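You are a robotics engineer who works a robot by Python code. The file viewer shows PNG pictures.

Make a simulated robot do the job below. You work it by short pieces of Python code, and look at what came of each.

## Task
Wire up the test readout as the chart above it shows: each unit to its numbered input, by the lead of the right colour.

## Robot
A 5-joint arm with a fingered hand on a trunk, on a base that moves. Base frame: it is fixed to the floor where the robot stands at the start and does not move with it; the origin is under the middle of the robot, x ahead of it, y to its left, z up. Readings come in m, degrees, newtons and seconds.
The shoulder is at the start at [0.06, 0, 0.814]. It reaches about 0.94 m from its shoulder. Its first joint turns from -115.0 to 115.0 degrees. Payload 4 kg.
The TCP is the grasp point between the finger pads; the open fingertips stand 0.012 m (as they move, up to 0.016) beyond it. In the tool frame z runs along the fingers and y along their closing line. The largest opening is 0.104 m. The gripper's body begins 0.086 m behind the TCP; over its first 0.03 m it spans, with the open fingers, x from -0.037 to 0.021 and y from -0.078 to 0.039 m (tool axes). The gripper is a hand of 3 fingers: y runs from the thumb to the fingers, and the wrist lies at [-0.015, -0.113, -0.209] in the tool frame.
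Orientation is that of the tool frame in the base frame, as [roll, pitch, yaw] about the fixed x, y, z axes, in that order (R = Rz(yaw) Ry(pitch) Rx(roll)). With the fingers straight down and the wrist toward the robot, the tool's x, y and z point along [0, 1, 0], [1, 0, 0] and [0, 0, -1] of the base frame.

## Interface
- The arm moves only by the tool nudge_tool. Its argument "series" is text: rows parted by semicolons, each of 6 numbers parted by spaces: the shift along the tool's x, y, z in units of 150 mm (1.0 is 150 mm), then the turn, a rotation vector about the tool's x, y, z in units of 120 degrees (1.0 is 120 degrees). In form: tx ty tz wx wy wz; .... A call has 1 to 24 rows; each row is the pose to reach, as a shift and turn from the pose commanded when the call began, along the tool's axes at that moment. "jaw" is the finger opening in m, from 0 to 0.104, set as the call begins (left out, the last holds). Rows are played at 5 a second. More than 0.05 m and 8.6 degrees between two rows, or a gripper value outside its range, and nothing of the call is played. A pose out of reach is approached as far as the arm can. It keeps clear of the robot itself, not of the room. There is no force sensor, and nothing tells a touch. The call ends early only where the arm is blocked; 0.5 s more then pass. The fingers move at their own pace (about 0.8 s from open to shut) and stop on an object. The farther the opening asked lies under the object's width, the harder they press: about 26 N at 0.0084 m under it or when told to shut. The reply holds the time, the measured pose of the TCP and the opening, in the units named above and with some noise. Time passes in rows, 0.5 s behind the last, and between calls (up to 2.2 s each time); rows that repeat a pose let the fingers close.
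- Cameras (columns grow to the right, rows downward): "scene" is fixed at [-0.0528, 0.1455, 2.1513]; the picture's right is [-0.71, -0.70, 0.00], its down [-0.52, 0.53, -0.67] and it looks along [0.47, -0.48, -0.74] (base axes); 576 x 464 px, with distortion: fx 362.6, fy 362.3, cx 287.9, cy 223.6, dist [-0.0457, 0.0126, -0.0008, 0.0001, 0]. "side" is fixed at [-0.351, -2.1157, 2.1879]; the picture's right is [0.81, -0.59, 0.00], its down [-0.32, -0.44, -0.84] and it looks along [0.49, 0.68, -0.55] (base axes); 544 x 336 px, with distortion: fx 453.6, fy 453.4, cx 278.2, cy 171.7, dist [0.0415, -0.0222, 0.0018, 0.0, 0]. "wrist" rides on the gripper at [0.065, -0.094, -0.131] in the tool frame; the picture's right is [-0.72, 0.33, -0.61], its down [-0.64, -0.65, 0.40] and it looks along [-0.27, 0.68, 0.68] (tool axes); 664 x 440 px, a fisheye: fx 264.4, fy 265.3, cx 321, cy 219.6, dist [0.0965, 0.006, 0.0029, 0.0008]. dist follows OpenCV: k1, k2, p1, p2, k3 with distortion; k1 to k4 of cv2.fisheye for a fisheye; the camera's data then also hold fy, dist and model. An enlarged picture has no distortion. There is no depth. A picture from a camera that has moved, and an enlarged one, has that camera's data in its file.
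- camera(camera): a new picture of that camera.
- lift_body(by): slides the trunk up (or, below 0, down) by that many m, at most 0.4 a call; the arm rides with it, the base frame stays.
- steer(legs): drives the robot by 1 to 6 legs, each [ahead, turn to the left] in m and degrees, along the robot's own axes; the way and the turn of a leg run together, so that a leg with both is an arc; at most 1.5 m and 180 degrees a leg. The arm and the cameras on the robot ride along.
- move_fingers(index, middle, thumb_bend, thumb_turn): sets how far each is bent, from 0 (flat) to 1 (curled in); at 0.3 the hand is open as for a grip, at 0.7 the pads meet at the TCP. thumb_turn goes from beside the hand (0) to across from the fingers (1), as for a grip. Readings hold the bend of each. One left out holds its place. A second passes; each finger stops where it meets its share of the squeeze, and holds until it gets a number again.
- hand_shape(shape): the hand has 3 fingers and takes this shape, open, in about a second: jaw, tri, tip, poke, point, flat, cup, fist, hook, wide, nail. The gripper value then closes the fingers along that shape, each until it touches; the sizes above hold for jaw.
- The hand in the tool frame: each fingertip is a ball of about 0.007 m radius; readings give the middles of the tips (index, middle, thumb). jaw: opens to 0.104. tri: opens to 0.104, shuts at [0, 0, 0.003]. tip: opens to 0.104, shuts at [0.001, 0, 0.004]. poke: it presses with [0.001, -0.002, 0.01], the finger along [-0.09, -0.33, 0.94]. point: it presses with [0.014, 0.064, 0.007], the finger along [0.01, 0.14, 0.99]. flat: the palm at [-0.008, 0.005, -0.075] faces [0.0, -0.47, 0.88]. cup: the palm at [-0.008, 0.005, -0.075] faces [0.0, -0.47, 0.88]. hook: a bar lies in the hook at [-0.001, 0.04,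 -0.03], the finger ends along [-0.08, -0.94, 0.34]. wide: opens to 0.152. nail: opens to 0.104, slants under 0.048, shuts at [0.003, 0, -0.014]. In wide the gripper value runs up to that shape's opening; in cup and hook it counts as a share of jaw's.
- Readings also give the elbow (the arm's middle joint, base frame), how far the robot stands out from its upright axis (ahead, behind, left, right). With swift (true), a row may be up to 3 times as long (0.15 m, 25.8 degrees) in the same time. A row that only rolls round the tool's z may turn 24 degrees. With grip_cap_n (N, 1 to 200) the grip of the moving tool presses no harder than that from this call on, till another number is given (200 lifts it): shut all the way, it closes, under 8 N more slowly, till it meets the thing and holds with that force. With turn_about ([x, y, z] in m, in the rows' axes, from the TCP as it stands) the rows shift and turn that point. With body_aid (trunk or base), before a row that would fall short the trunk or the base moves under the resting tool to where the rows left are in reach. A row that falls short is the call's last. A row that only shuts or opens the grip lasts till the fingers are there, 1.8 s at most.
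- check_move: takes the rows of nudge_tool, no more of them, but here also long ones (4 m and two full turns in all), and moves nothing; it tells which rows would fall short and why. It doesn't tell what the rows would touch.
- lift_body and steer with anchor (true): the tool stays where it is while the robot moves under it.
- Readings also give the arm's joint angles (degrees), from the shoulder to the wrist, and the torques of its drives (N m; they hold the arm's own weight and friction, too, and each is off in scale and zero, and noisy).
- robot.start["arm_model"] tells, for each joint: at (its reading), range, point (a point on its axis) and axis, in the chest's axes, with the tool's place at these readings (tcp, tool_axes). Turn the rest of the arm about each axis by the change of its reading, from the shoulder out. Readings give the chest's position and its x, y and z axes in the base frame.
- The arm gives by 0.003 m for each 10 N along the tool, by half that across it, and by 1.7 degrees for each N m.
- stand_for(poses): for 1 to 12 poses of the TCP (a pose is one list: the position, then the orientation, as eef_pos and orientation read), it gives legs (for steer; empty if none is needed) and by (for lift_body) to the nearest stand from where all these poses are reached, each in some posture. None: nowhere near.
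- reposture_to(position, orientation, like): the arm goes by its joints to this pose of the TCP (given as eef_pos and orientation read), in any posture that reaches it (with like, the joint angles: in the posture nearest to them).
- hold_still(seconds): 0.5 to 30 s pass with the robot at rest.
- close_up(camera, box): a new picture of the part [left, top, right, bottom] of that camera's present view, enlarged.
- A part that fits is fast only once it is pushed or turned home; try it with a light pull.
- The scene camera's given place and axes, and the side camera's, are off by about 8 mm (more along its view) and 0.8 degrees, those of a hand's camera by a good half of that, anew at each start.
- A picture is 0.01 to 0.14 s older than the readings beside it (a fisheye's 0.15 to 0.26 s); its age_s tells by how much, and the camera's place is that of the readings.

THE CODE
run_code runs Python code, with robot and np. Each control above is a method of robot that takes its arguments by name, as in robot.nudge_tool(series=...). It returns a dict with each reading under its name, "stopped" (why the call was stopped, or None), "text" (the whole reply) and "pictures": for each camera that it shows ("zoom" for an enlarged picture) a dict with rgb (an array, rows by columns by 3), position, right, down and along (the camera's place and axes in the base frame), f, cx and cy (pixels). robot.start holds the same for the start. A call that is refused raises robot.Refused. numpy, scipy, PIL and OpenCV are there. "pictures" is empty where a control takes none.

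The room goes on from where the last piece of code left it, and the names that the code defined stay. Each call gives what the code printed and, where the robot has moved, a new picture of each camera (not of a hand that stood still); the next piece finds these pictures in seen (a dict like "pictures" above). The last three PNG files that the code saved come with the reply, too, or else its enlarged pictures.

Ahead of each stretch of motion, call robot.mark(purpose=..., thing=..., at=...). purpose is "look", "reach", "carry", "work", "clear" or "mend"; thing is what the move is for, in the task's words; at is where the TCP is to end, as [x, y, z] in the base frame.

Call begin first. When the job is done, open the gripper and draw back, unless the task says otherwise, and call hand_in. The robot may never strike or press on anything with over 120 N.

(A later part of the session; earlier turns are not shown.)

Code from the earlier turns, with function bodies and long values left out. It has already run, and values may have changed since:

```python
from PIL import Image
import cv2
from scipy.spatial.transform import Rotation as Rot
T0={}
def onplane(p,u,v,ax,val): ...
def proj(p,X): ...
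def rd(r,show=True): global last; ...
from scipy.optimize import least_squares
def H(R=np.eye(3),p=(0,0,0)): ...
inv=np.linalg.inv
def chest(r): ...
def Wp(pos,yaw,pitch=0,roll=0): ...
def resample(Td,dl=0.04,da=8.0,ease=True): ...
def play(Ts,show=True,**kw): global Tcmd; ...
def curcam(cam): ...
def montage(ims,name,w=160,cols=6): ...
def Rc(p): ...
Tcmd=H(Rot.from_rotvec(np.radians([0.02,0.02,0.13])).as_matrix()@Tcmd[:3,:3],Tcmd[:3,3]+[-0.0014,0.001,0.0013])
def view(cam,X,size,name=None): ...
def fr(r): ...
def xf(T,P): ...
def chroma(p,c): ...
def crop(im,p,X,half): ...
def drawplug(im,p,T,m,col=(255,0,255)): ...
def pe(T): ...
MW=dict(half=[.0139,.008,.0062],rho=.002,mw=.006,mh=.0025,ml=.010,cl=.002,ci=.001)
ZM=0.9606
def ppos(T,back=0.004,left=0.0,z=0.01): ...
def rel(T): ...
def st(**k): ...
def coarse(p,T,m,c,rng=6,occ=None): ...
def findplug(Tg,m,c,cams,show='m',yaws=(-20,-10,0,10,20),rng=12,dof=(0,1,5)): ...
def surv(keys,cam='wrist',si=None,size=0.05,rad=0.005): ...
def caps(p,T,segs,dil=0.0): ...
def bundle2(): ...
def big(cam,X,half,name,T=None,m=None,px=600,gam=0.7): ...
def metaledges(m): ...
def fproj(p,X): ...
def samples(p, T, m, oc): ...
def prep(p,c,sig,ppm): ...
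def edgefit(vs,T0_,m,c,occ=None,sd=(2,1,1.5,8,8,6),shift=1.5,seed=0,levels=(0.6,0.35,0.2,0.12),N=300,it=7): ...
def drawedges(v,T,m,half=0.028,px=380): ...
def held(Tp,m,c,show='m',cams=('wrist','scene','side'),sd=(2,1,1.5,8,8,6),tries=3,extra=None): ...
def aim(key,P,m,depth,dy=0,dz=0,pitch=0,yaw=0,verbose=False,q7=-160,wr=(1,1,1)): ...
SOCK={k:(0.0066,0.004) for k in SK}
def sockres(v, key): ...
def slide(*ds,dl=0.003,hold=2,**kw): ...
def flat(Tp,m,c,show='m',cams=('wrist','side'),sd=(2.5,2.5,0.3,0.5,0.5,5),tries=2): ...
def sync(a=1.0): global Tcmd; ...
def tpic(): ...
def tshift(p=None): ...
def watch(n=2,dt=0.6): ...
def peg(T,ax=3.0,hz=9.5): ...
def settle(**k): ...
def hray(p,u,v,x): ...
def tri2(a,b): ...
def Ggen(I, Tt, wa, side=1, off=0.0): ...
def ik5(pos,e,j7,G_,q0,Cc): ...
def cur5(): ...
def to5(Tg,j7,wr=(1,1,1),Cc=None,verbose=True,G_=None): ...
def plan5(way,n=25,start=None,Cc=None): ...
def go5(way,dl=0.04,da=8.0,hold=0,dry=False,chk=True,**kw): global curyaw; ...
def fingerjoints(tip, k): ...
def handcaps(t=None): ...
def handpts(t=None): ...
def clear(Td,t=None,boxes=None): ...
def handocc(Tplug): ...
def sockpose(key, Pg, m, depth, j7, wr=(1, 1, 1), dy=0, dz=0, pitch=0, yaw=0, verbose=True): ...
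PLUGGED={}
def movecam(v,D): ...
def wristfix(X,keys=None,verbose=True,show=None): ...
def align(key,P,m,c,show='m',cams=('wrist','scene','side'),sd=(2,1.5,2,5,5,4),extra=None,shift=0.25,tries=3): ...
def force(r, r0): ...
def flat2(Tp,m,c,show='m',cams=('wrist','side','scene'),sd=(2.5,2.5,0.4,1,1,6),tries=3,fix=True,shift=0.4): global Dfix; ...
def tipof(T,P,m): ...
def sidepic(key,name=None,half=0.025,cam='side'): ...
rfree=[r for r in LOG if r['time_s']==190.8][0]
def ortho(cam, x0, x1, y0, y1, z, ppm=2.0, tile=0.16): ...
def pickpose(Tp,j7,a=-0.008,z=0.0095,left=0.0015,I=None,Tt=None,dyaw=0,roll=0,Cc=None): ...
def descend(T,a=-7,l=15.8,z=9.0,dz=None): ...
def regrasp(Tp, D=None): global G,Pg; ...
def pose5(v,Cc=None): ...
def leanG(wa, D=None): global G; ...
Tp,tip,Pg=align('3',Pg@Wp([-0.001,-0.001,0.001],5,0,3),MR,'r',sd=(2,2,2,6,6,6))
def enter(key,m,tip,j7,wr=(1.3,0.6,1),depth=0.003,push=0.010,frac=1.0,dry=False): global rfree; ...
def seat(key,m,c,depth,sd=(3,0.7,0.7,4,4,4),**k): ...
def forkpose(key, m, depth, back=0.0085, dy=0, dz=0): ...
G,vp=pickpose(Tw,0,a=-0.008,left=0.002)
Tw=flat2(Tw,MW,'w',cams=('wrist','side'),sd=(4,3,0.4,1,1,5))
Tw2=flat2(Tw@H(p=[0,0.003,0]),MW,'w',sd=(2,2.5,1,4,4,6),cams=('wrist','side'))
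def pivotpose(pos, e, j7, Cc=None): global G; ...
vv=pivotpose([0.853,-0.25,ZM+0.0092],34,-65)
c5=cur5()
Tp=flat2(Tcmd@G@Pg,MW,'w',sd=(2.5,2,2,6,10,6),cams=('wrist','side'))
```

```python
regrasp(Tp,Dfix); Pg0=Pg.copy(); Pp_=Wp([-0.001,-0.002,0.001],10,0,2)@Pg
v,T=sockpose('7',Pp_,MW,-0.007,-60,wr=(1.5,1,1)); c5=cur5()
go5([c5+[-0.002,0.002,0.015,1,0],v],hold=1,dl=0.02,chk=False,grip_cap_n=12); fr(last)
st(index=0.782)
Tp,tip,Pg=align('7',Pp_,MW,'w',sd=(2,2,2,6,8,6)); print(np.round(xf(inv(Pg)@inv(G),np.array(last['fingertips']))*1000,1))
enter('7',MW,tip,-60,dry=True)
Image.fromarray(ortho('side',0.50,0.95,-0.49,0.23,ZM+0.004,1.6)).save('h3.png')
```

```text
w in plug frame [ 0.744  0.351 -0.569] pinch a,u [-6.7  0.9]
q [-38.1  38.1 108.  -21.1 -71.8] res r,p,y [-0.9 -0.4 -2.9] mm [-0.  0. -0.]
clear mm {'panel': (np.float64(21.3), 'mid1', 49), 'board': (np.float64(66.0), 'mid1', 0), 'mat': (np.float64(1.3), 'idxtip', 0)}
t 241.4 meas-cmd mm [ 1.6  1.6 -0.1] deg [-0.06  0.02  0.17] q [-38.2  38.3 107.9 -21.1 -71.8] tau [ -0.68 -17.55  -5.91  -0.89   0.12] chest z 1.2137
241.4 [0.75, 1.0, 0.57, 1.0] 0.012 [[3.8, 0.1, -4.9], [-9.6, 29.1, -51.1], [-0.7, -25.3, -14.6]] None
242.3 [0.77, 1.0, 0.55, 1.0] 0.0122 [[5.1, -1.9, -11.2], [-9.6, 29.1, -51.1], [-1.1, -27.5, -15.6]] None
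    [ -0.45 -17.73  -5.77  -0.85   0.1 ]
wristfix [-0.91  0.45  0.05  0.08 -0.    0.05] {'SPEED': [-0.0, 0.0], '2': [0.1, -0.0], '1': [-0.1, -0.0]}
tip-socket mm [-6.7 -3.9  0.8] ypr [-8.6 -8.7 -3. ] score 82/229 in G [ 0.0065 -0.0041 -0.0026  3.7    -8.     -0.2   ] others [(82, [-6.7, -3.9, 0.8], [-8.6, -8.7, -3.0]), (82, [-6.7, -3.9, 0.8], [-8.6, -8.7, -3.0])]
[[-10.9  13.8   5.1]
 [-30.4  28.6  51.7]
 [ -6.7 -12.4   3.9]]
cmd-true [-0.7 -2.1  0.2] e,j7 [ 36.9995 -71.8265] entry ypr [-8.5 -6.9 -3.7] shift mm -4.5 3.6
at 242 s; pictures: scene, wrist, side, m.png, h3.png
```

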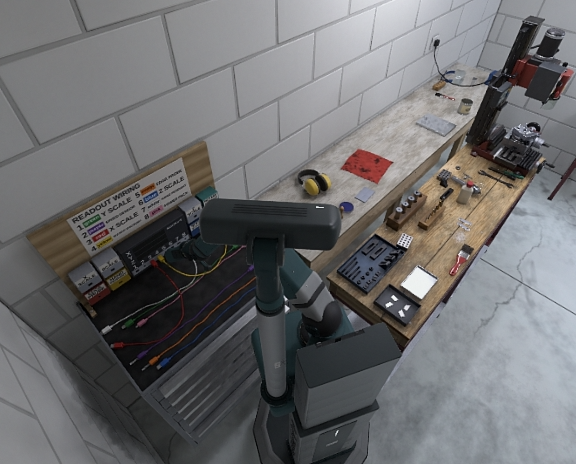

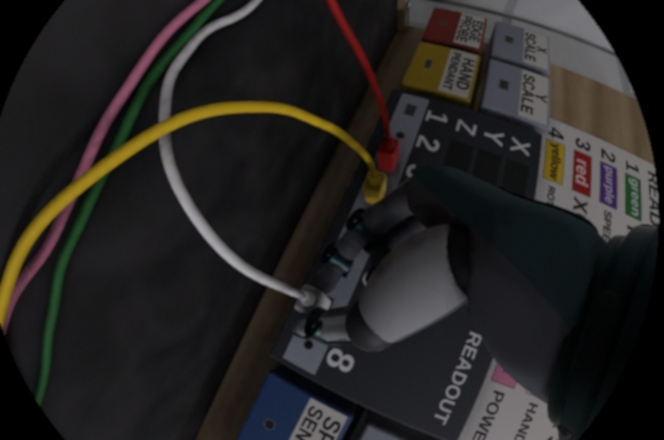

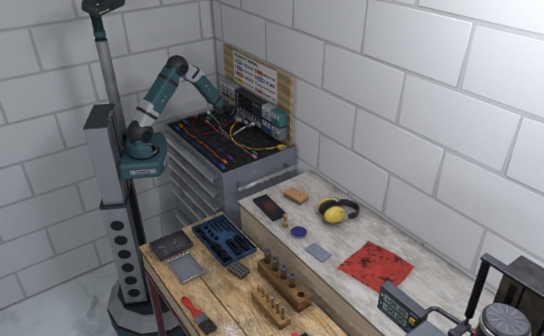

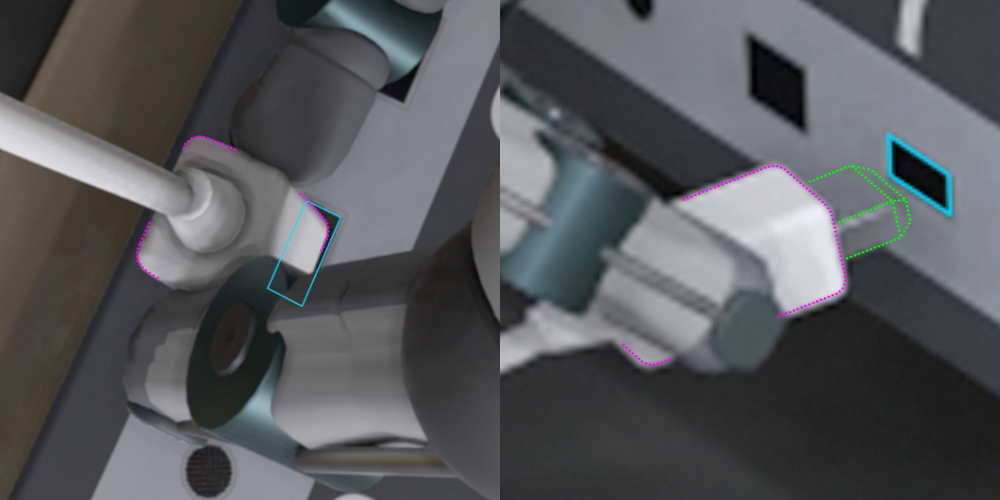

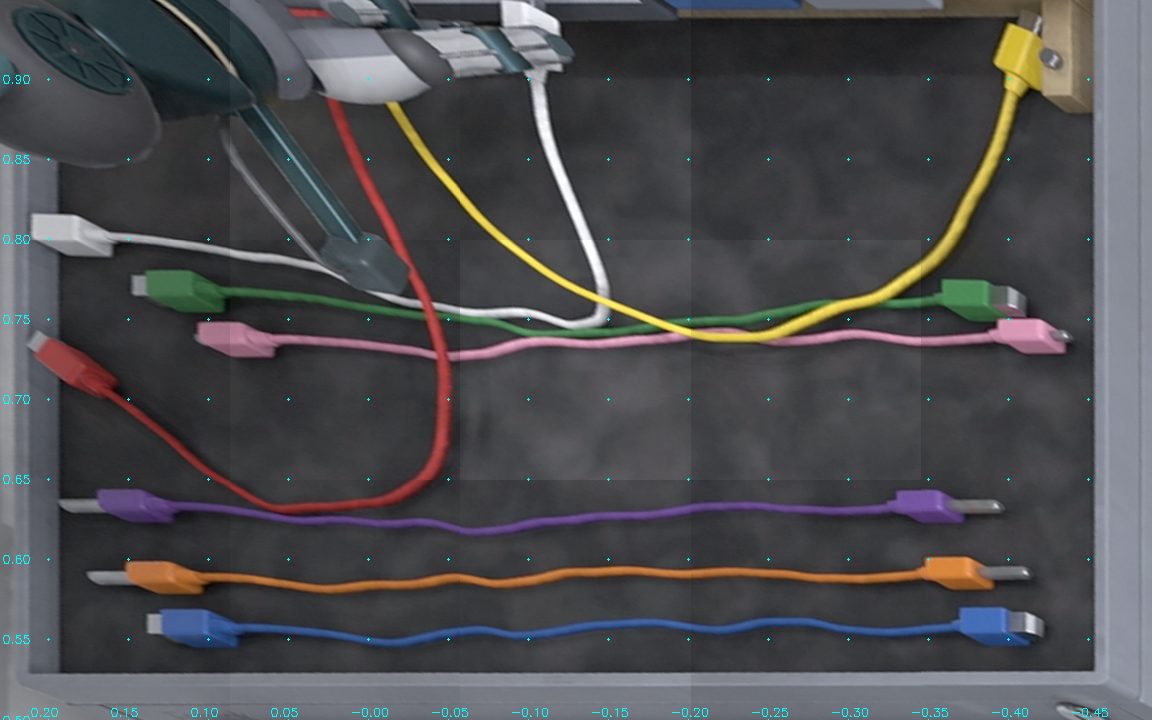

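```python
def enter(key,m,tip,wr=(1.5,2.0,0.8),depth=0.003,push=0.007,frac=(1.0,0.5),dry=False,**kw):
    global rfree
    off=tipof(Tcmd,Pg,m)-T0[key]-tip; c5=cur5()
    def cost(x):
        a=np.radians(pe(pose5(np.r_[c5[:3],x])@G@Pg)[3:]); return np.array([a[0]*wr[2],a[1]*wr[1],a[2]*wr[0],np.radians(x[0]-c5[3])*0.2])
    s=least_squares(cost,c5[3:],diff_step=1e-3); v=np.r_[c5[:3],s.x]
    for i in range(3): v[:3]+=T0[key]+off+[-0.002,0,0]-tipof(pose5(v),Pg,m)
    Pa=pose5(v)@G@Pg; ypr=pe(Pa)[3:]; L=np.linalg.norm(tipof(pose5(v),Pg,m)-v[:3])
    lat=L*np.sin(np.radians(ypr[0]))*frac[0]; up=-L*np.sin(np.radians(ypr[1]))*frac[1]
    print('cmd-true',np.round(off*1000,1),'e,j7',np.round(v[3:],1),'entry ypr',ypr,'shift mm %.1f %.1f'%(lat*1000,up*1000),'clear at end',clear([H(p=[0.002+depth+push,lat,up])@pose5(v)])['panel'])
    if dry: return
    rfree=last; Ts=resample([Tcmd]+plan5([v],n=10)[0][1:],0.004,4,ease=False)
    def seg(d,n):
        T=Ts[-1]; Ts.extend(H(p=np.array(d)*(i+1)/n)@T for i in range(n))
    seg([0.002+depth,0,0],2)
    if push>0:
        seg([push*0.25,lat*0.7,up*0.7],2); seg([push*0.25,lat*0.3,up*0.3],1); seg([push*0.5,0,0],int(np.ceil(push*0.5/0.003)))
    play(Ts+[Ts[-1]],**kw); fr(last); print('F',force(last,rfree))
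robot.mark(purpose="work",thing="white plug into input 7",at=[0.87,-0.206,1.033])
enter('7',MW,tip,depth=0.003,push=0.004)
Tp,tip,P_=seat('7',MW,'w',0.005,cams=('wrist','side'),sd=(3,1.2,1.2,5,5,5))
```

```text
cmd-true [-0.7 -2.1  0.2] e,j7 [ 40.5 -69.5] entry ypr [-10.   -2.9  -3.2] shift mm -5.2 0.8 clear at end (np.float64(4.1), 'mid1', 0)
t 244.3 meas-cmd mm [-0.3 -0.4 -0.1] deg [-0.04 -0.09 -0.49] q [-37.8  39.2 101.5 -10.3 -69.7] tau [  1.04 -18.62  -7.46  -1.37  -0.07] chest z 1.2139
244.3 [0.78, 1.0, 0.54, 1.0] 0.0133 [[5.2, -3.2, -12.8], [-9.6, 29.1, -51.1], [0.3, -29.4, -17.3]] None
F [-3.   2.  -0.8]
wristfix [-3.21  0.97 -0.3   0.16  0.01  0.14] {'SPEED': [-0.0, 0.0], '2': [-0.1, -0.1], '1': [0.1, 0.0]}
tip-socket mm [ 1.8 -7.1 -0.9] ypr [-11.2   0.2   1.5] score 72/221 in G [ 0.0057 -0.0041 -0.0027  3.     -4.8     4.4   ] others [(72, [1.8, -7.1, -0.9], [-11.2, 0.2, 1.5]), (72, [1.8, -7.1, -0.9], [-11.2, 0.2, 1.5])]
 tips in plug frame [[-11.5, 12.4, 4.2], [-32.7, 32.1, 47.6], [-7.9, -14.4, 4.2]] (np.float64(4.2), 'mid1', 0)
at 244 s; pictures: scene, wrist, side, m.png
```

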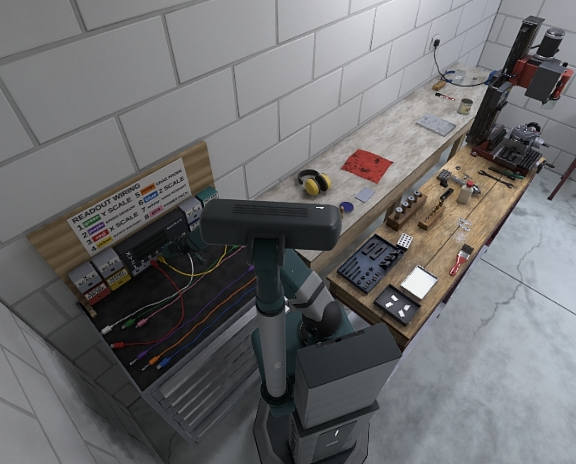

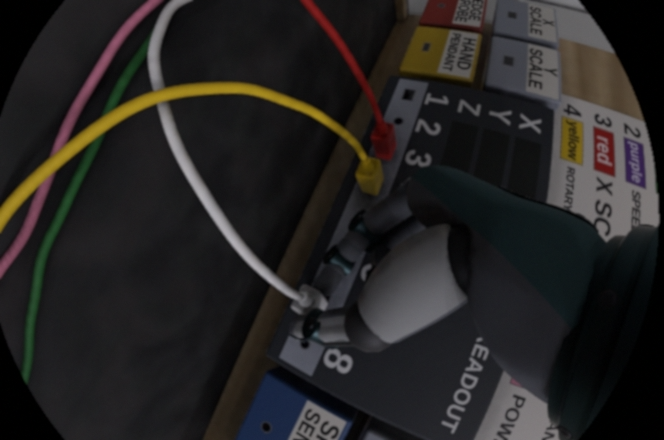

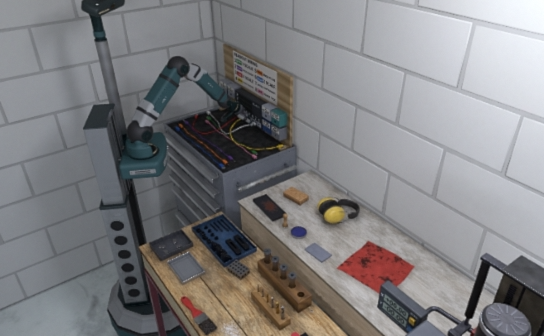

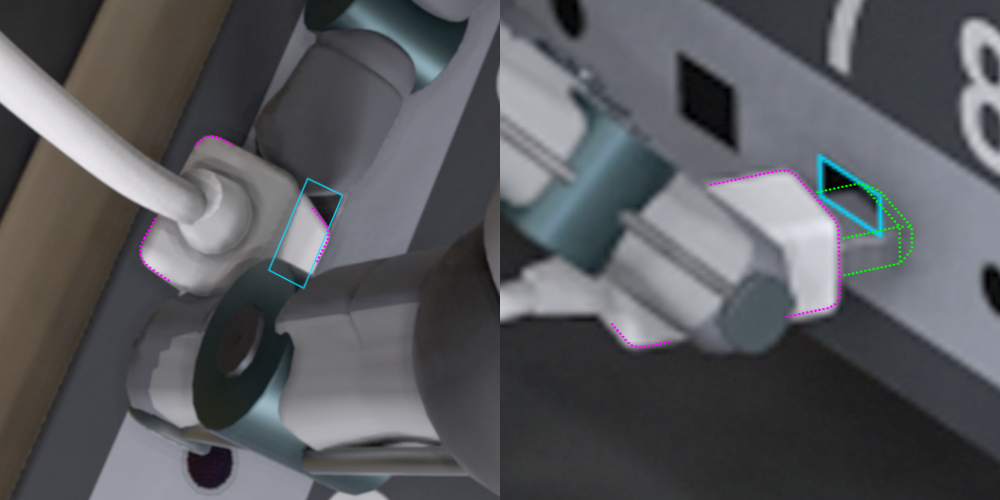

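```python
q1=big('side',T0['7']+[-0.005,-0.003,0],0.016,'h1',px=800,gam=0.8); q2=big('wrist',T0['7']+[-0.01,-0.008,0],0.04,'h2',px=900,gam=0.6)
p=curcam('wrist'); Image.fromarray((255*(p['rgb']/255.)**0.6).astype(np.uint8)).resize((1328,880),Image.BICUBIC).save('h3.png')
```

```text
at 244 s; pictures: h1.png, h2.png, h3.png
```

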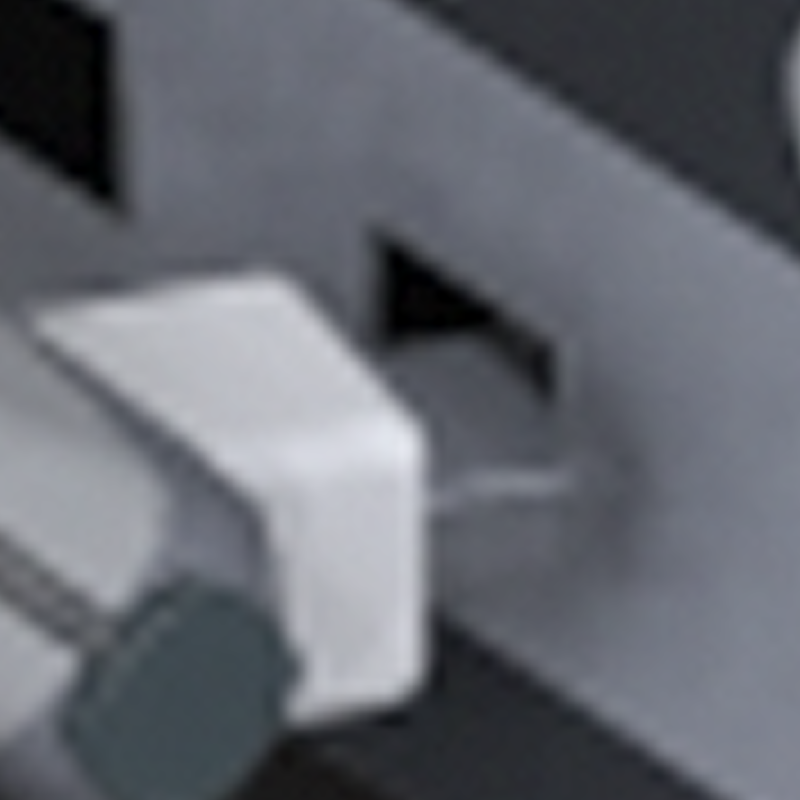

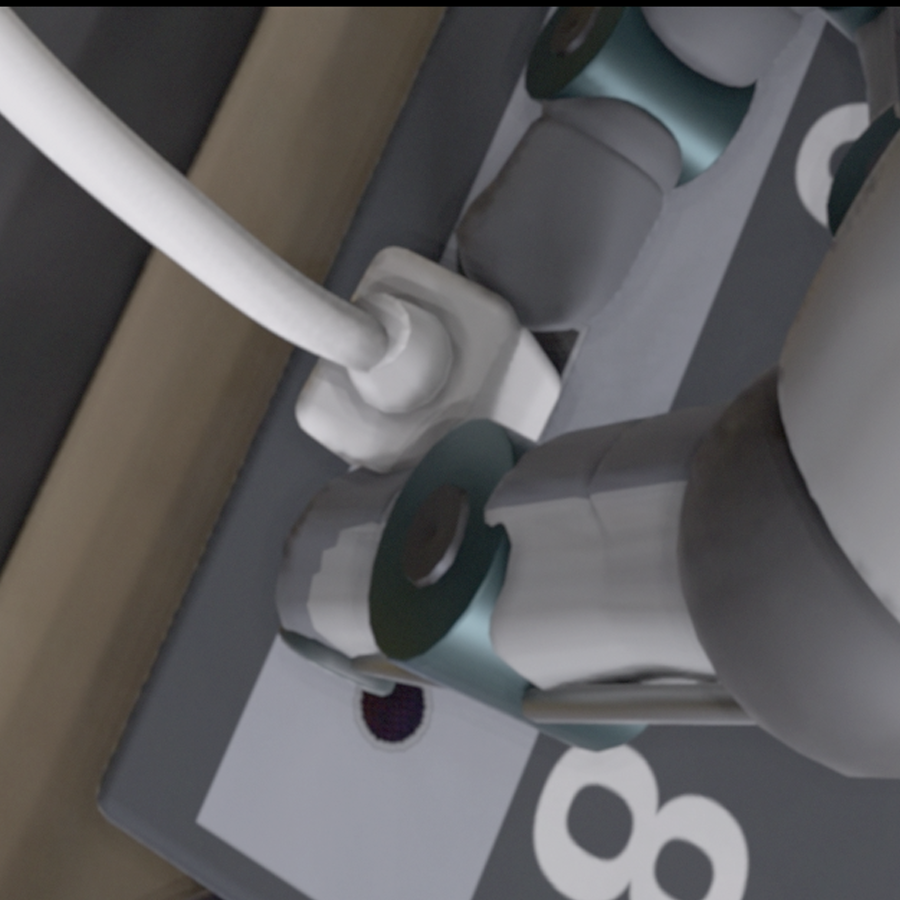

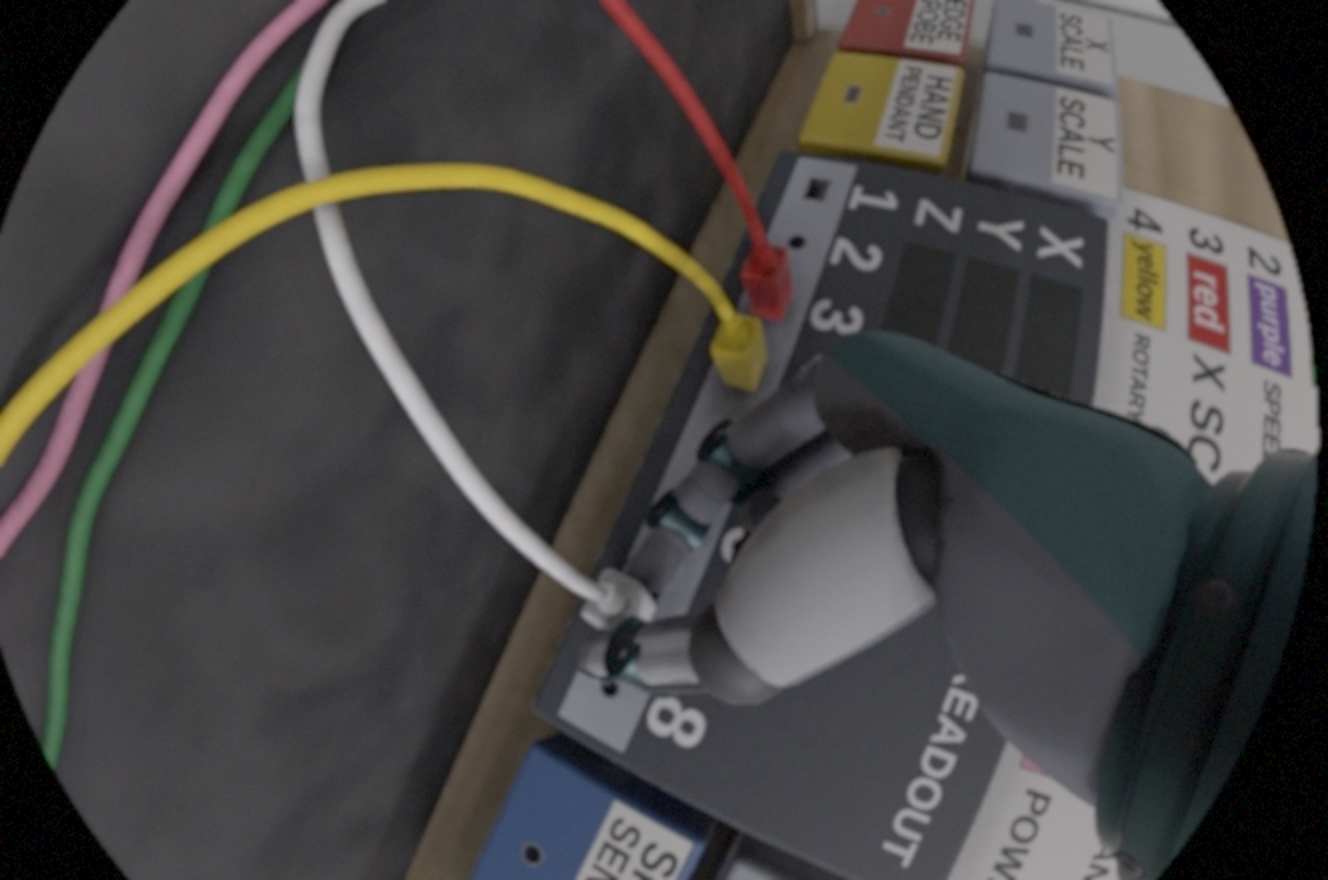

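```python
print({k:np.round(T0[k],4).tolist() for k in SOCK})
def patch(v,C,hw,hh,ppm=3.0):
    Y,Z_=np.meshgrid(C[1]-(np.arange(int(2*hw*ppm))+.5-hw*ppm)/ppm/1000,C[2]-(np.arange(int(2*hh*ppm))+.5-hh*ppm)/ppm/1000); v['R']=Rc(v)
    uv=fproj(v,np.stack([np.full(Y.shape,C[0]),Y,Z_],-1)).astype(np.float32); h,w=v['rgb'].shape[:2]
    g=cv2.GaussianBlur(v['rgb'].astype(np.float32).mean(2),(0,0),max(0.3,0.4*v['f']/((C-v['position'])@v['along'])/1000/ppm))
    return cv2.remap(g,uv[...,0],uv[...,1],cv2.INTER_LINEAR),(uv[...,0]>1)&(uv[...,0]<w-2)&(uv[...,1]>1)&(uv[...,1]<h-2),uv
FEAT={}
for k in '12345678': FEAT['d'+k]=(T0[k]+[0,0,0.0245],11,14)
FEAT['sr']=(T0['8']+[0,-0.012,0],9,16); FEAT['sl']=(T0['1']+[0,0.014,0],6,16)
for k in('X','Y','EDGE','HAND','Z','ROT','SPEED','POWER'):
    for j,dy in enumerate((-0.02,0.02)): FEAT[k+str(j)]=(T0[k]+[0,dy,0.028],16,14)
FEAT['ro']=(np.array([0.892,-0.215,1.14]),20,10); FEAT['xz']=(np.array([0.892,-0.022,1.085]),10,12); FEAT['xx']=(np.array([0.892,-0.022,1.125]),10,16)
PREF={}
def addref(force_=()):
    for n,(C,hw,hh) in FEAT.items():
        if n in PREF and n not in force_: continue
        v=view('side',C,0.06); g,ok,uv=patch(v,C,hw,hh); oc=handocc(Wp([2,2,0],0))(v)
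        if ok.all() and not cv2.remap(cv2.dilate(oc.astype(np.uint8),np.ones((15,15))),uv[...,0],uv[...,1],cv2.INTER_NEAREST).any(): PREF[n]=g
    montage([cv2.cvtColor(np.clip(g*1.4,0,255).astype(np.uint8),cv2.COLOR_GRAY2RGB) for g in PREF.values()],'h1',w=110,cols=9); print(list(PREF))
addref()
```

```text
{'1': [0.892, -0.0195, 1.0302], '2': [0.8921, -0.0506, 1.0301], '3': [0.8921, -0.0817, 1.0301], '4': [0.8922, -0.1126, 1.0302], '5': [0.8924, -0.1437, 1.0303], '6': [0.8924, -0.1748, 1.0303], '7': [0.8925, -0.2058, 1.0302], '8': [0.8924, -0.2368, 1.0303], 'X': [0.8913, 0.1347, 1.1104], 'Y': [0.8916, 0.0505, 1.1104], 'EDGE': [0.892, 0.1348, 1.0296], 'HAND': [0.8918, 0.0504, 1.0303], 'Z': [0.8926, -0.3058, 1.1101], 'ROT': [0.8928, -0.3897, 1.1102], 'SPEED': [0.8926, -0.3058, 1.0302], 'POWER': [0.8927, -0.3896, 1.0303]}
['d6', 'd7', 'd8', 'sr', 'X0', 'X1', 'Y0', 'Y1', 'Z0', 'Z1', 'ROT0', 'ROT1', 'SPEED0', 'SPEED1', 'POWER0', 'POWER1', 'ro', 'xx']
at 244 s; pictures: h1.png
```

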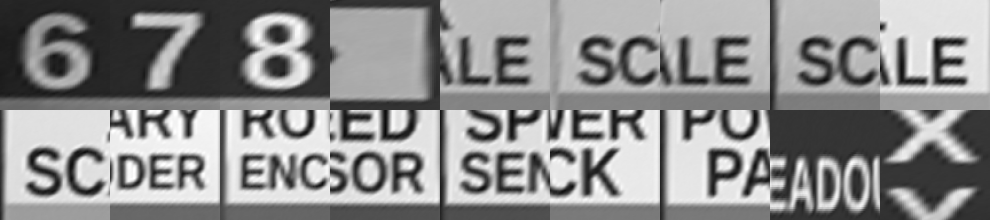

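```python
BIAS={}
def patchobs(X,maxn=8,ext=4):
    obs=[]
    for n in sorted(PREF,key=lambda n:np.linalg.norm(FEAT[n][0]-X)):
        C,hw,hh=FEAT[n]
        if np.linalg.norm(C-X)>0.17 or len(obs)>=maxn: break
        v=view('wrist',C,0.062)
        if v is None: continue
        ry=C-v['position']; ry/=np.linalg.norm(ry)
        if ry[0]<0.3: continue
        g,ok,uv=patch(v,C,hw+ext,hh+ext); oc=handocc(Wp([2,0,1],0))(v); ok&=~(cv2.remap(oc.astype(np.uint8),uv[...,0],uv[...,1],cv2.INTER_NEAREST)>0)
        e=ext*3; ok&=g>3; mk=cv2.erode(ok.astype(np.uint8),np.ones((9,9)))[e:-e,e:-e]; R_=PREF[n]
        if mk.mean()<0.6 or R_[mk>0].std()<0.5*R_.std(): continue
        g=cv2.GaussianBlur(g,(0,0),1.0); M=cv2.matchTemplate(g,R_,cv2.TM_CCOEFF_NORMED,mask=mk.astype(np.float32)); M[~np.isfinite(M)]=-1; iy,ix=np.unravel_index(M.argmax(),M.shape)
        if M.max()<0.85 or min(ix,iy)==0 or max(ix,iy)>=2*e: continue
        sp=lambda a,b,c:0.5*(a-c)/(a-2*b+c); d=np.array([0,-(ix+sp(*M[iy,ix-1:ix+2])-e),-(iy+sp(*M[iy-1:iy+2,ix])-e)])/3000
        obs.append((n,v,proj(v,C+d)[0],C+BIAS.get(n,0),0.3 if n in BIAS else 0.55))
    return obs
def wristfix(X,keys=None,verbose=True,extra=(),learn=True):
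    obs=[]
    keys=keys or sorted([k for k in SOCK if k not in PLUGGED and np.linalg.norm(T0[k]-X)<0.2],key=lambda k:np.linalg.norm(T0[k]-X))
    for k in keys:
        v=view('wrist',T0[k],0.045)
        if v is None: continue
        oc=handocc(Wp([2,0,1],0))(v); uv=proj(v,T0[k]+np.array([[0,a,c] for a in(-SOCK[k][0],0,SOCK[k][0]) for c in(-.004,0,.004)]))
        if (uv<0).any() or (uv[:,0]>=oc.shape[1]).any() or (uv[:,1]>=oc.shape[0]).any(): continue
        if oc[uv[:,1].astype(int),uv[:,0].astype(int)].any(): continue
        ry=T0[k]-v['position']; ry/=np.linalg.norm(ry)
        if np.linalg.norm(np.cross(X-v['position'],ry))<0.017 or ry[0]<0.25: continue
        d=sockres(v,k)
        if d is None: continue
        obs.append((k,v,proj(v,T0[k])[0]+d,T0[k],0.3))
        if len(obs)>=7: break
    obs+=list(extra); ns=len(obs); obs+=patchobs(X)
    def Dm(x): return H(p=X+x[:3]/1000)@H(Rot.from_rotvec(np.radians(x[3:])).as_matrix())@H(p=-X)
    def err(x,ob): return np.array([(proj(movecam(v,Dm(x)),C)[0]-uv)*np.linalg.norm(C-v['position'])/v['f']*1000 for k,v,uv,C,s in ob])
    def res(x,ob): return np.r_[(err(x,ob)/np.array([o[4] for o in ob])[:,None]).ravel(),x[:3]/1.5,x[3:]/0.35]
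    if not obs: print('no panel features seen'); return np.eye(4)
    s=least_squares(res,np.zeros(6),loss='soft_l1',args=(obs,))
    if verbose: print('wristfix',np.round(s.x,2),' '.join('%s(%.1f,%.1f)'%(o[0],*r) for o,r in zip(obs,err(s.x,obs))))
    if learn and ns>=4:
        D=Dm(least_squares(res,np.zeros(6),loss='soft_l1',args=(obs[:ns],)).x)
        for n,v,uv,C,sg in obs[ns:]:
            if n not in BIAS and min(np.linalg.norm(o[3]-C) for o in obs[:ns])<0.045:
                b=onplane(movecam(v,D),*uv,0,FEAT[n][0][0])-FEAT[n][0]
                if np.linalg.norm(b)<0.002: BIAS[n]=b; print('  bias',n,np.round(b*1000,1))
    return Dm(s.x)
D=wristfix(Tp[:3,3],extra=[('8',q2,np.array([393.,712]),T0['8'],0.25)])
print(np.round((onplane(movecam(q2,D),580,332,0,0.8925)-T0['7'])*1000,1))
D=wristfix(Tp[:3,3])
print(np.round((onplane(movecam(q2,D),580,332,0,0.8925)-T0['7'])*1000,1),np.round((onplane(movecam(q2,D),393,712,0,0.8925)-T0['8'])*1000,1))
MW=dict(MW,ml=0.009,mh=0.00225,cl=0.0015,ci=0.0008)
Tp,tip,P_=align('7',P_,MW,'w',cams=('wrist','side'),sd=(2,2,2,5,5,5))
```

```text
wristfix [-3.05  0.39 -0.59  0.23 -0.67  0.37] SPEED(0.1,-0.2) 2(-0.1,-0.2) 1(-0.0,0.1) 8(0.1,-1.4) d8(0.0,0.7) sr(-0.3,1.0) SPEED1(-0.1,0.6) ro(0.2,1.2)
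  bias d8 [ 0.   1.5 -0.3]
  bias sr [ 0.   1.6 -0.2]
  bias SPEED1 [ 0.   1.1 -0. ]
[-0.   5.9  2.9]
wristfix [-3.33  1.4  -0.36  0.13 -0.16 -0.03] SPEED(-0.0,0.2) 2(-0.2,0.0) 1(0.1,-0.0) d8(0.0,-0.2) sr(-0.0,-0.2) SPEED1(0.0,-0.1) ro(0.1,3.0)
[-0.   6.7  2.9] [ 0.1 -0.3  0.3]
wristfix [-3.34  1.4  -0.36  0.13 -0.16 -0.03] SPEED(-0.0,0.2) 2(-0.2,0.0) 1(0.1,-0.0) d8(0.0,-0.2) sr(-0.0,-0.2) SPEED1(0.0,-0.1) ro(0.1,3.0)
tip-socket mm [ 1.  -7.6 -0.7] ypr [-13.4  -0.8   0.6] score 80/214 in G [ 0.0062 -0.0044 -0.0028  1.     -5.5     3.7   ] others [(80, [0.8, -7.5, -0.8], [-13.1, -0.4, 0.9]), (80, [0.9, -7.7, -0.7], [-13.4, -0.8, 0.6])]
at 244 s; pictures: m.png
```

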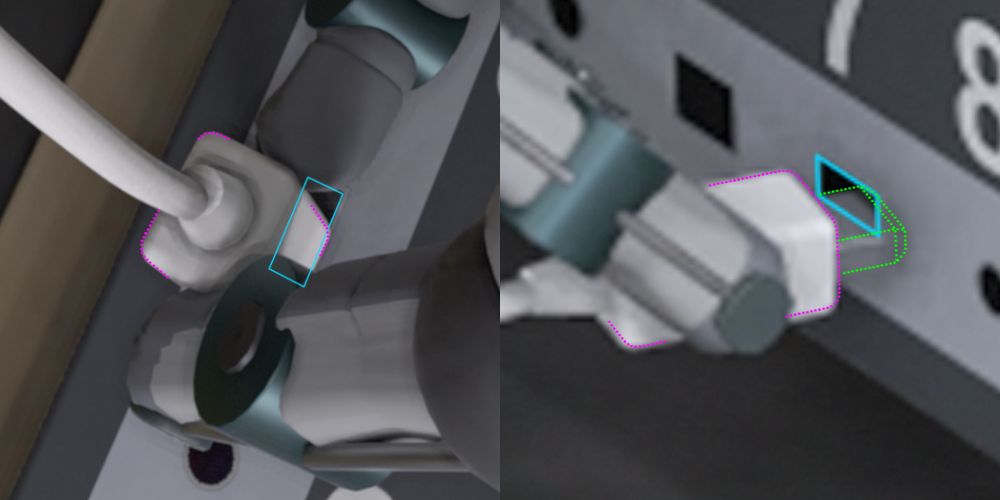

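```python
del PREF['ro']; FEAT.pop('ro')
for n,(C,hw,hh) in list(FEAT.items()): FEAT[n]=(C,hw,hh)
_po=patchobs
def patchobs(X,maxn=8,ext=4): return [(n,v,uv,C+(0 if n in BIAS else np.array([0,0.0013,-0.0002])),s) for n,v,uv,C,s in _po(X,maxn,ext)]
Pg=P_; c5=cur5(); v=c5+[0,0,0,0,-4]; t0=tipof(pose5(c5),Pg,MW)
for i in range(3): v[:3]+=t0+[-0.0055,0.0072,0.0005]-tipof(pose5(v),Pg,MW)
go5([c5+[-0.0045,0.001,0,0,0],v],dl=0.004,hold=2,chk=False); fr(last); print('F',force(last,rfree))
Tp,tip,Pg=align('7',Pg,MW,'w',cams=('wrist','side'),sd=(2,2,2,5,5,5)); print(np.round(xf(inv(Pg)@inv(G),np.array(last['fingertips']))*1000,1))
```

```text
clear mm {'panel': (np.float64(3.9), 'mid1', 0), 'board': (np.float64(49.9), 'mid1', 0), 'mat': (np.float64(65.2), 'thumbtip', 0)}
t 245.5 meas-cmd mm [ 1.5  0.8 -1.3] deg [ 0.06  0.01 -0.07] q [-38.6  38.8 103.  -11.3 -73.8] tau [ -0.3  -18.06  -6.38  -0.7    0.1 ] chest z 1.2149
245.5 [0.78, 1.0, 0.54, 1.0] 0.0132 [[4.2, -2.2, -12.3], [-9.6, 29.1, -51.1], [0.3, -29.4, -17.3]] None
F [ 1.1  0.4 -1. ]
wristfix [-2.93  0.6   1.22  0.04 -0.03 -0.19] SPEED(0.1,0.3) 2(-0.1,0.1) 1(0.2,-0.0) d8(-0.1,-0.1) sr(0.0,-0.3)
tip-socket mm [-2.3 -0.3 -0.3] ypr [-9.6 -3.8 -3.8] score 95/222 in G [ 0.0063 -0.0046 -0.0041  1.2    -7.5     2.4   ] others [(95, [-2.3, -0.4, -0.3], [-9.6, -3.8, -3.9]), (94, [-2.3, -0.3, -0.3], [-9.6, -3.8, -3.9])]
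[[-11.2  13.4   7.2]
 [-31.7  29.9  51.7]
 [ -7.8 -14.2   5.4]]
at 246 s; pictures: scene, wrist, side, m.png
```

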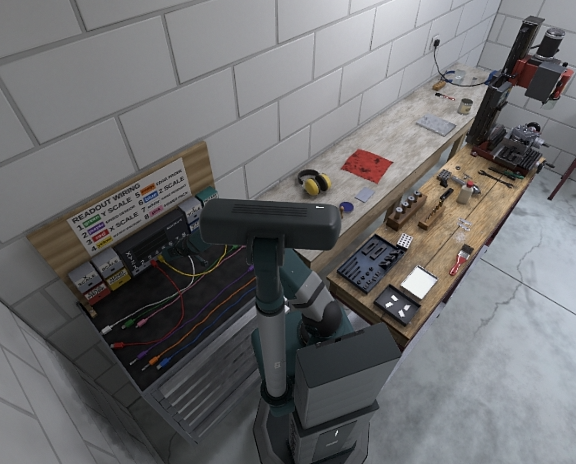

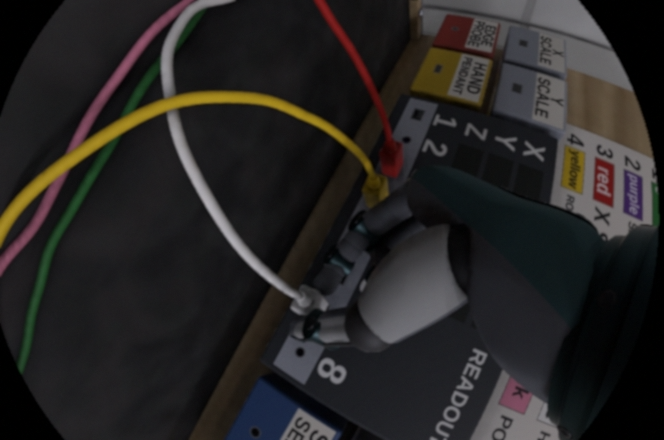

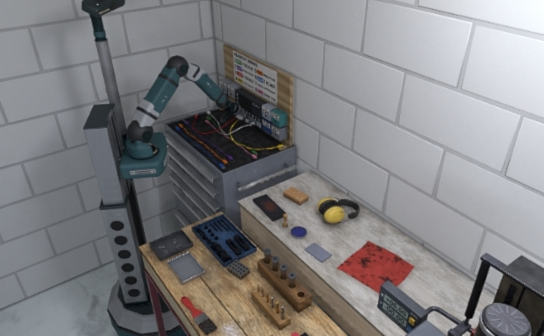

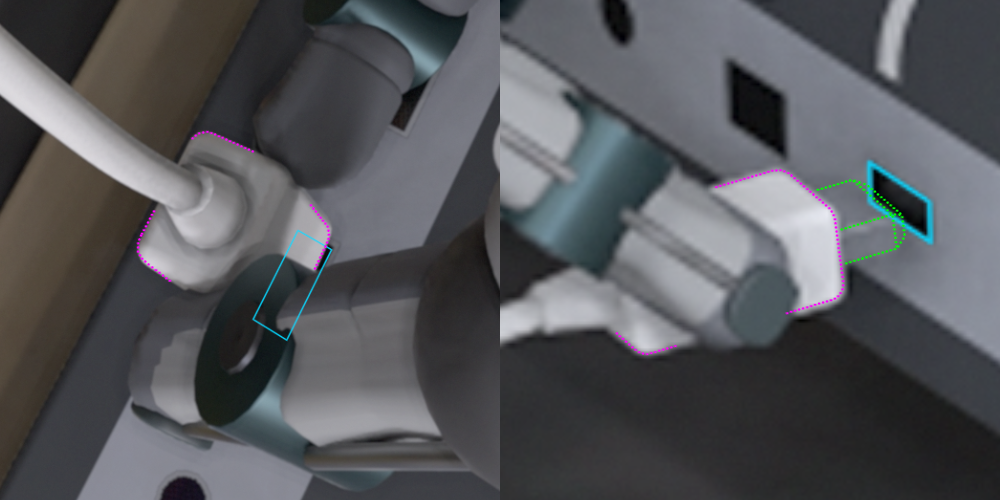

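```python
rfree=last
slide([0.003,0.0005,0.0002],[0.003,0.0004,0],dl=0.0015,hold=1); fr(last); print('F',force(last,rfree))
Tp,tip,P_=align('7',Pg,MW,'w',cams=('wrist','side'),sd=(2,1.5,1.5,5,5,5)); print(np.round(xf(inv(P_)@inv(G),np.array(last['fingertips']))*1000,1))
```

```text
t 247.2 meas-cmd mm [ 0.4 -0.2 -0.8] deg [ 0.11 -0.11  0.  ] q [-38.5  39.4 101.6 -10.5 -73.8] tau [  0.32 -18.72  -7.41  -1.26  -0.05] chest z 1.2141
247.2 [0.78, 1.0, 0.54, 1.0] 0.0132 [[4.9, -2.1, -13.6], [-9.6, 29.1, -51.1], [0.3, -29.4, -17.3]] None
F [-3.1  0.7 -0.2]
wristfix [-1.73  1.62 -0.12  0.07  0.04 -0.07] 8(-0.1,0.4) SPEED(0.0,0.3) 2(-0.1,-0.0) 1(0.2,0.0) d8(-0.1,-0.3) sr(0.1,-0.4) SPEED1(-0.0,-0.1)
tip-socket mm [ 2.7  0.6 -0.1] ypr [-8.3 -3.3 -3.5] score 84/217 in G [ 0.0051 -0.0054 -0.0032  2.3    -7.1     2.6   ] others [(84, [2.7, 0.6, -0.1], [-8.4, -3.4, -3.5]), (84, [2.6, 0.6, -0.0], [-8.5, -3.5, -3.4])]
[[-11.3  14.1   6.4]
 [-30.4  31.4  50.3]
 [ -7.  -13.4   4.4]]
at 247 s; pictures: scene, wrist, side, m.png
```

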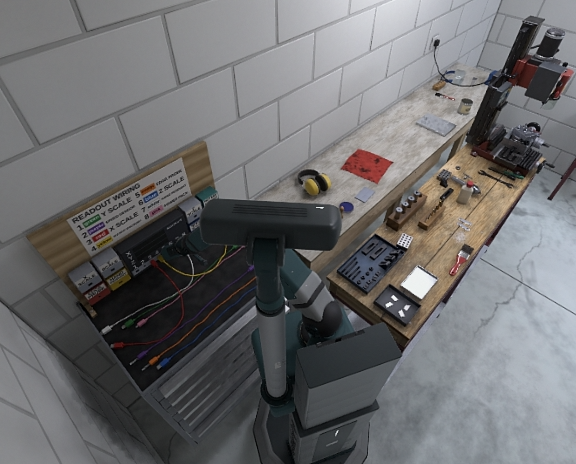

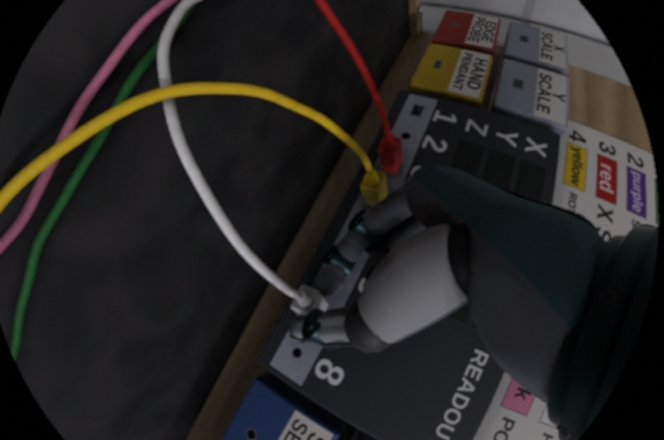

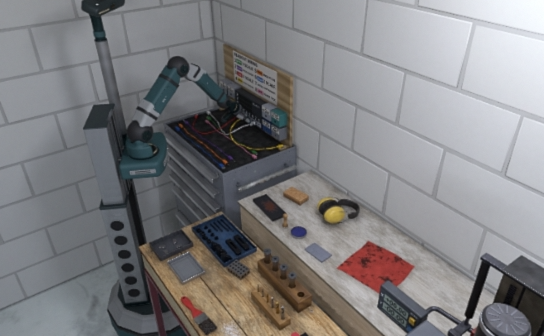

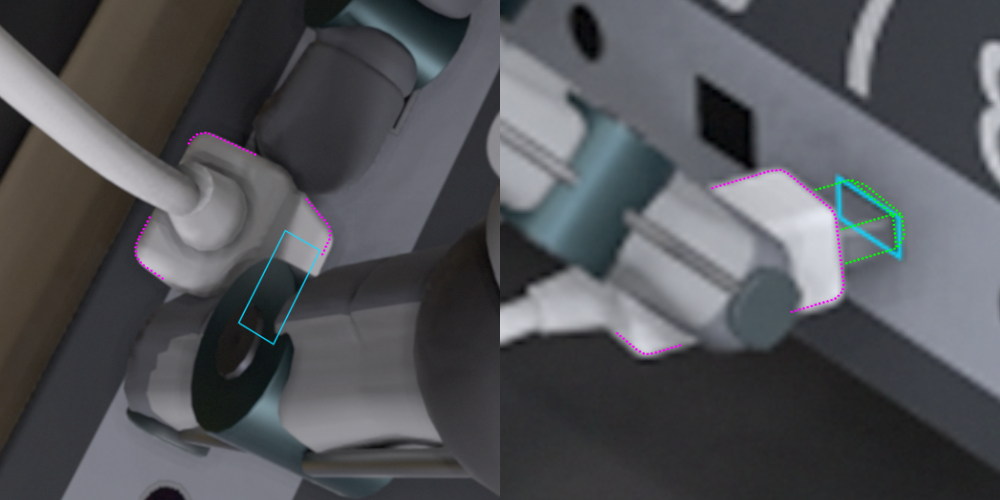

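```python
print(clear([Tcmd])['panel'])
slide([0.002,-0.004,0.0005],[0.003,-0.001,0],dl=0.0015,hold=1); fr(last); print('F',force(last,rfree))
Tp,tip,P_=seat('7',MW,'w',0.005,cams=('wrist','side'),sd=(3,1,1,5,5,5))
```

```text
(np.float64(6.9), 'mid1', 0)
t 249.3 meas-cmd mm [ 1.   0.8 -0.2] deg [-0.14  0.05 -0.39] q [-38.1  39.8 100.5  -9.8 -74. ] tau [ -0.09 -18.33  -7.2   -1.     0.01] chest z 1.2141
249.3 [0.78, 1.0, 0.56, 1.0] 0.0144 [[5.0, -0.8, -13.1], [-9.6, 29.1, -51.1], [-0.9, -30.0, -16.5]] None
F [-2.   0.2  0. ]
wristfix [-2.51  0.12 -1.25  0.02  0.01 -0.2 ] SPEED(0.0,0.2) 2(-0.2,0.1) 1(0.2,-0.1) d8(-0.2,-0.1) sr(0.0,-0.3) SPEED1(-0.0,-0.0)
tip-socket mm [2.3 0.1 0.8] ypr [-3.1 -4.2  0.5] score 75/195 in G [-0.0006 -0.0037 -0.0029  7.9    -8.7     6.5   ] others [(71, [2.4, 0.6, 0.6], [-2.2, -4.1, 1.9]), (71, [2.4, 0.6, 0.6], [-2.1, -4.1, 2.0])]
 tips in plug frame [[-4.1, 14.5, 4.4], [-20.6, 35.6, 47.2], [-1.3, -15.4, 4.8]] (np.float64(0.7), 'mid1', 0)
at 249 s; pictures: scene, wrist, side, m.png
```

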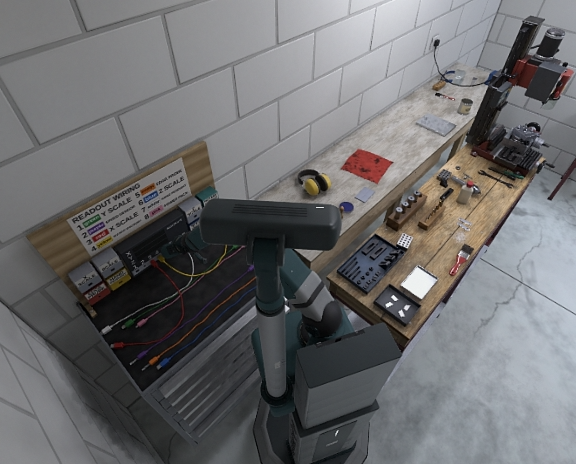

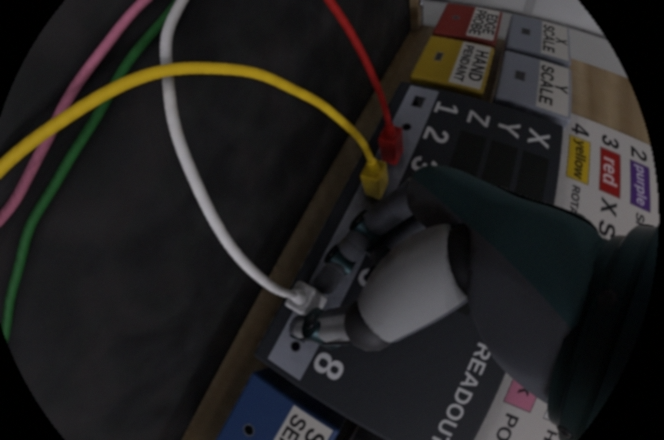

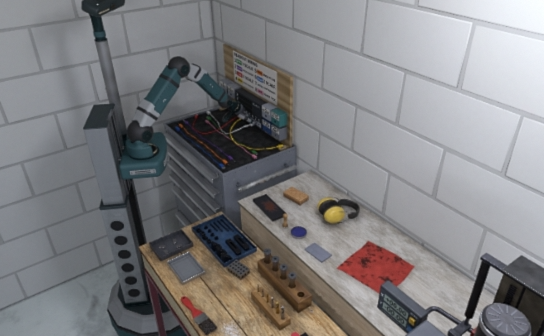

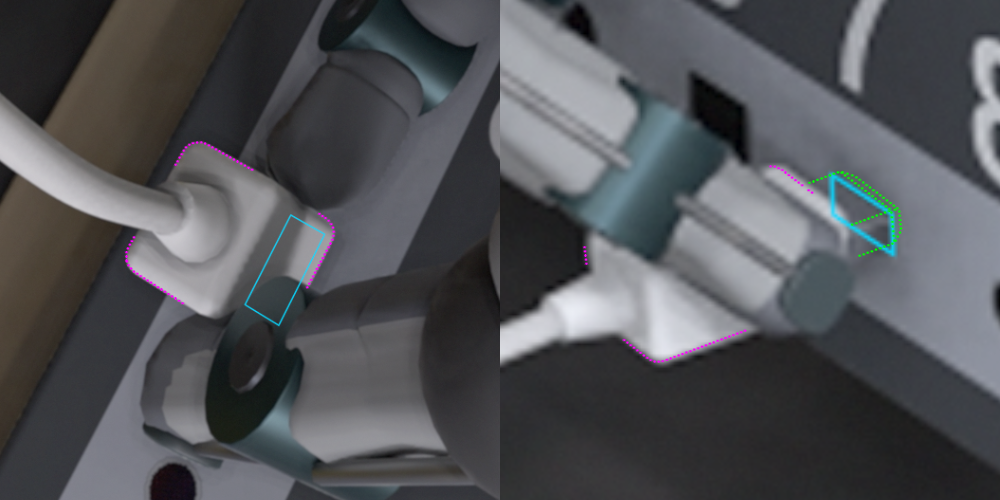

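```python
robot.mark(purpose="mend",thing="white plug: grip anew on the mat",at=[0.862,-0.212,0.972])
c5=cur5(); dz=ZM+0.0066-Tp[2,3]
go5([c5+[-0.009,0,0,0,0],c5+[-0.014,0,dz*0.5,-2,1],c5+[-0.013,0,dz,-4.5,3]],dl=0.014,hold=1,chk=False); fr(last)
st(index=0.765,thumb_bend=0.48)
Tw=flat2(Wp([0.862,-0.212,ZM+0.0062],-18),MW,'w',sd=(4,4,0.5,1.5,1.5,12),cams=('wrist','side'),tries=4)
```

```text
clear mm {'panel': (np.float64(1.6), 'mid1', 0), 'board': (np.float64(47.6), 'mid1', 0), 'mat': (np.float64(3.4), 'thumbtip', 74)}
t 251.1 meas-cmd mm [ 0.7  0.1 -1.2] deg [-0.09  0.15  0.1 ] q [-38.   46.6 104.3 -24.7 -71.3] tau [  0.36 -17.49  -4.51  -0.41   0.1 ] chest z 1.2142
251.1 [0.79, 1.0, 0.56, 1.0] 0.0143 [[4.9, -1.6, -15.3], [-9.6, 29.1, -51.1], [-0.9, -30.0, -16.5]] None
252.2 [0.76, 1.0, 0.54, 1.0] 0.0183 [[5.6, -1.1, -8.2], [-9.6, 29.1, -51.1], [-1.8, -32.3, -20.7]] None
    [ -0.5  -19.11  -5.22  -0.77   0.08]
wristfix [-0.37 -0.48  0.86 -0.03 -0.04 -0.03] 8(-0.2,0.5) 2(0.0,0.0) sr(0.1,-0.1) d7(0.1,-0.2) d8(0.1,-0.0)
plug [  0.8663  -0.2096   0.9671 -10.5     -0.5      0.9   ] score 137/276 [array([0.2, 0.6])] []
 tips in plug frame [[-8.7, 17.7, 1.5], [-8.4, -16.3, 7.1]] above mat [ 8.2 13.2] true-cmd [ 0.4 -0.4 -0.8]
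at 252 s; pictures: scene, wrist, side, m.png
```

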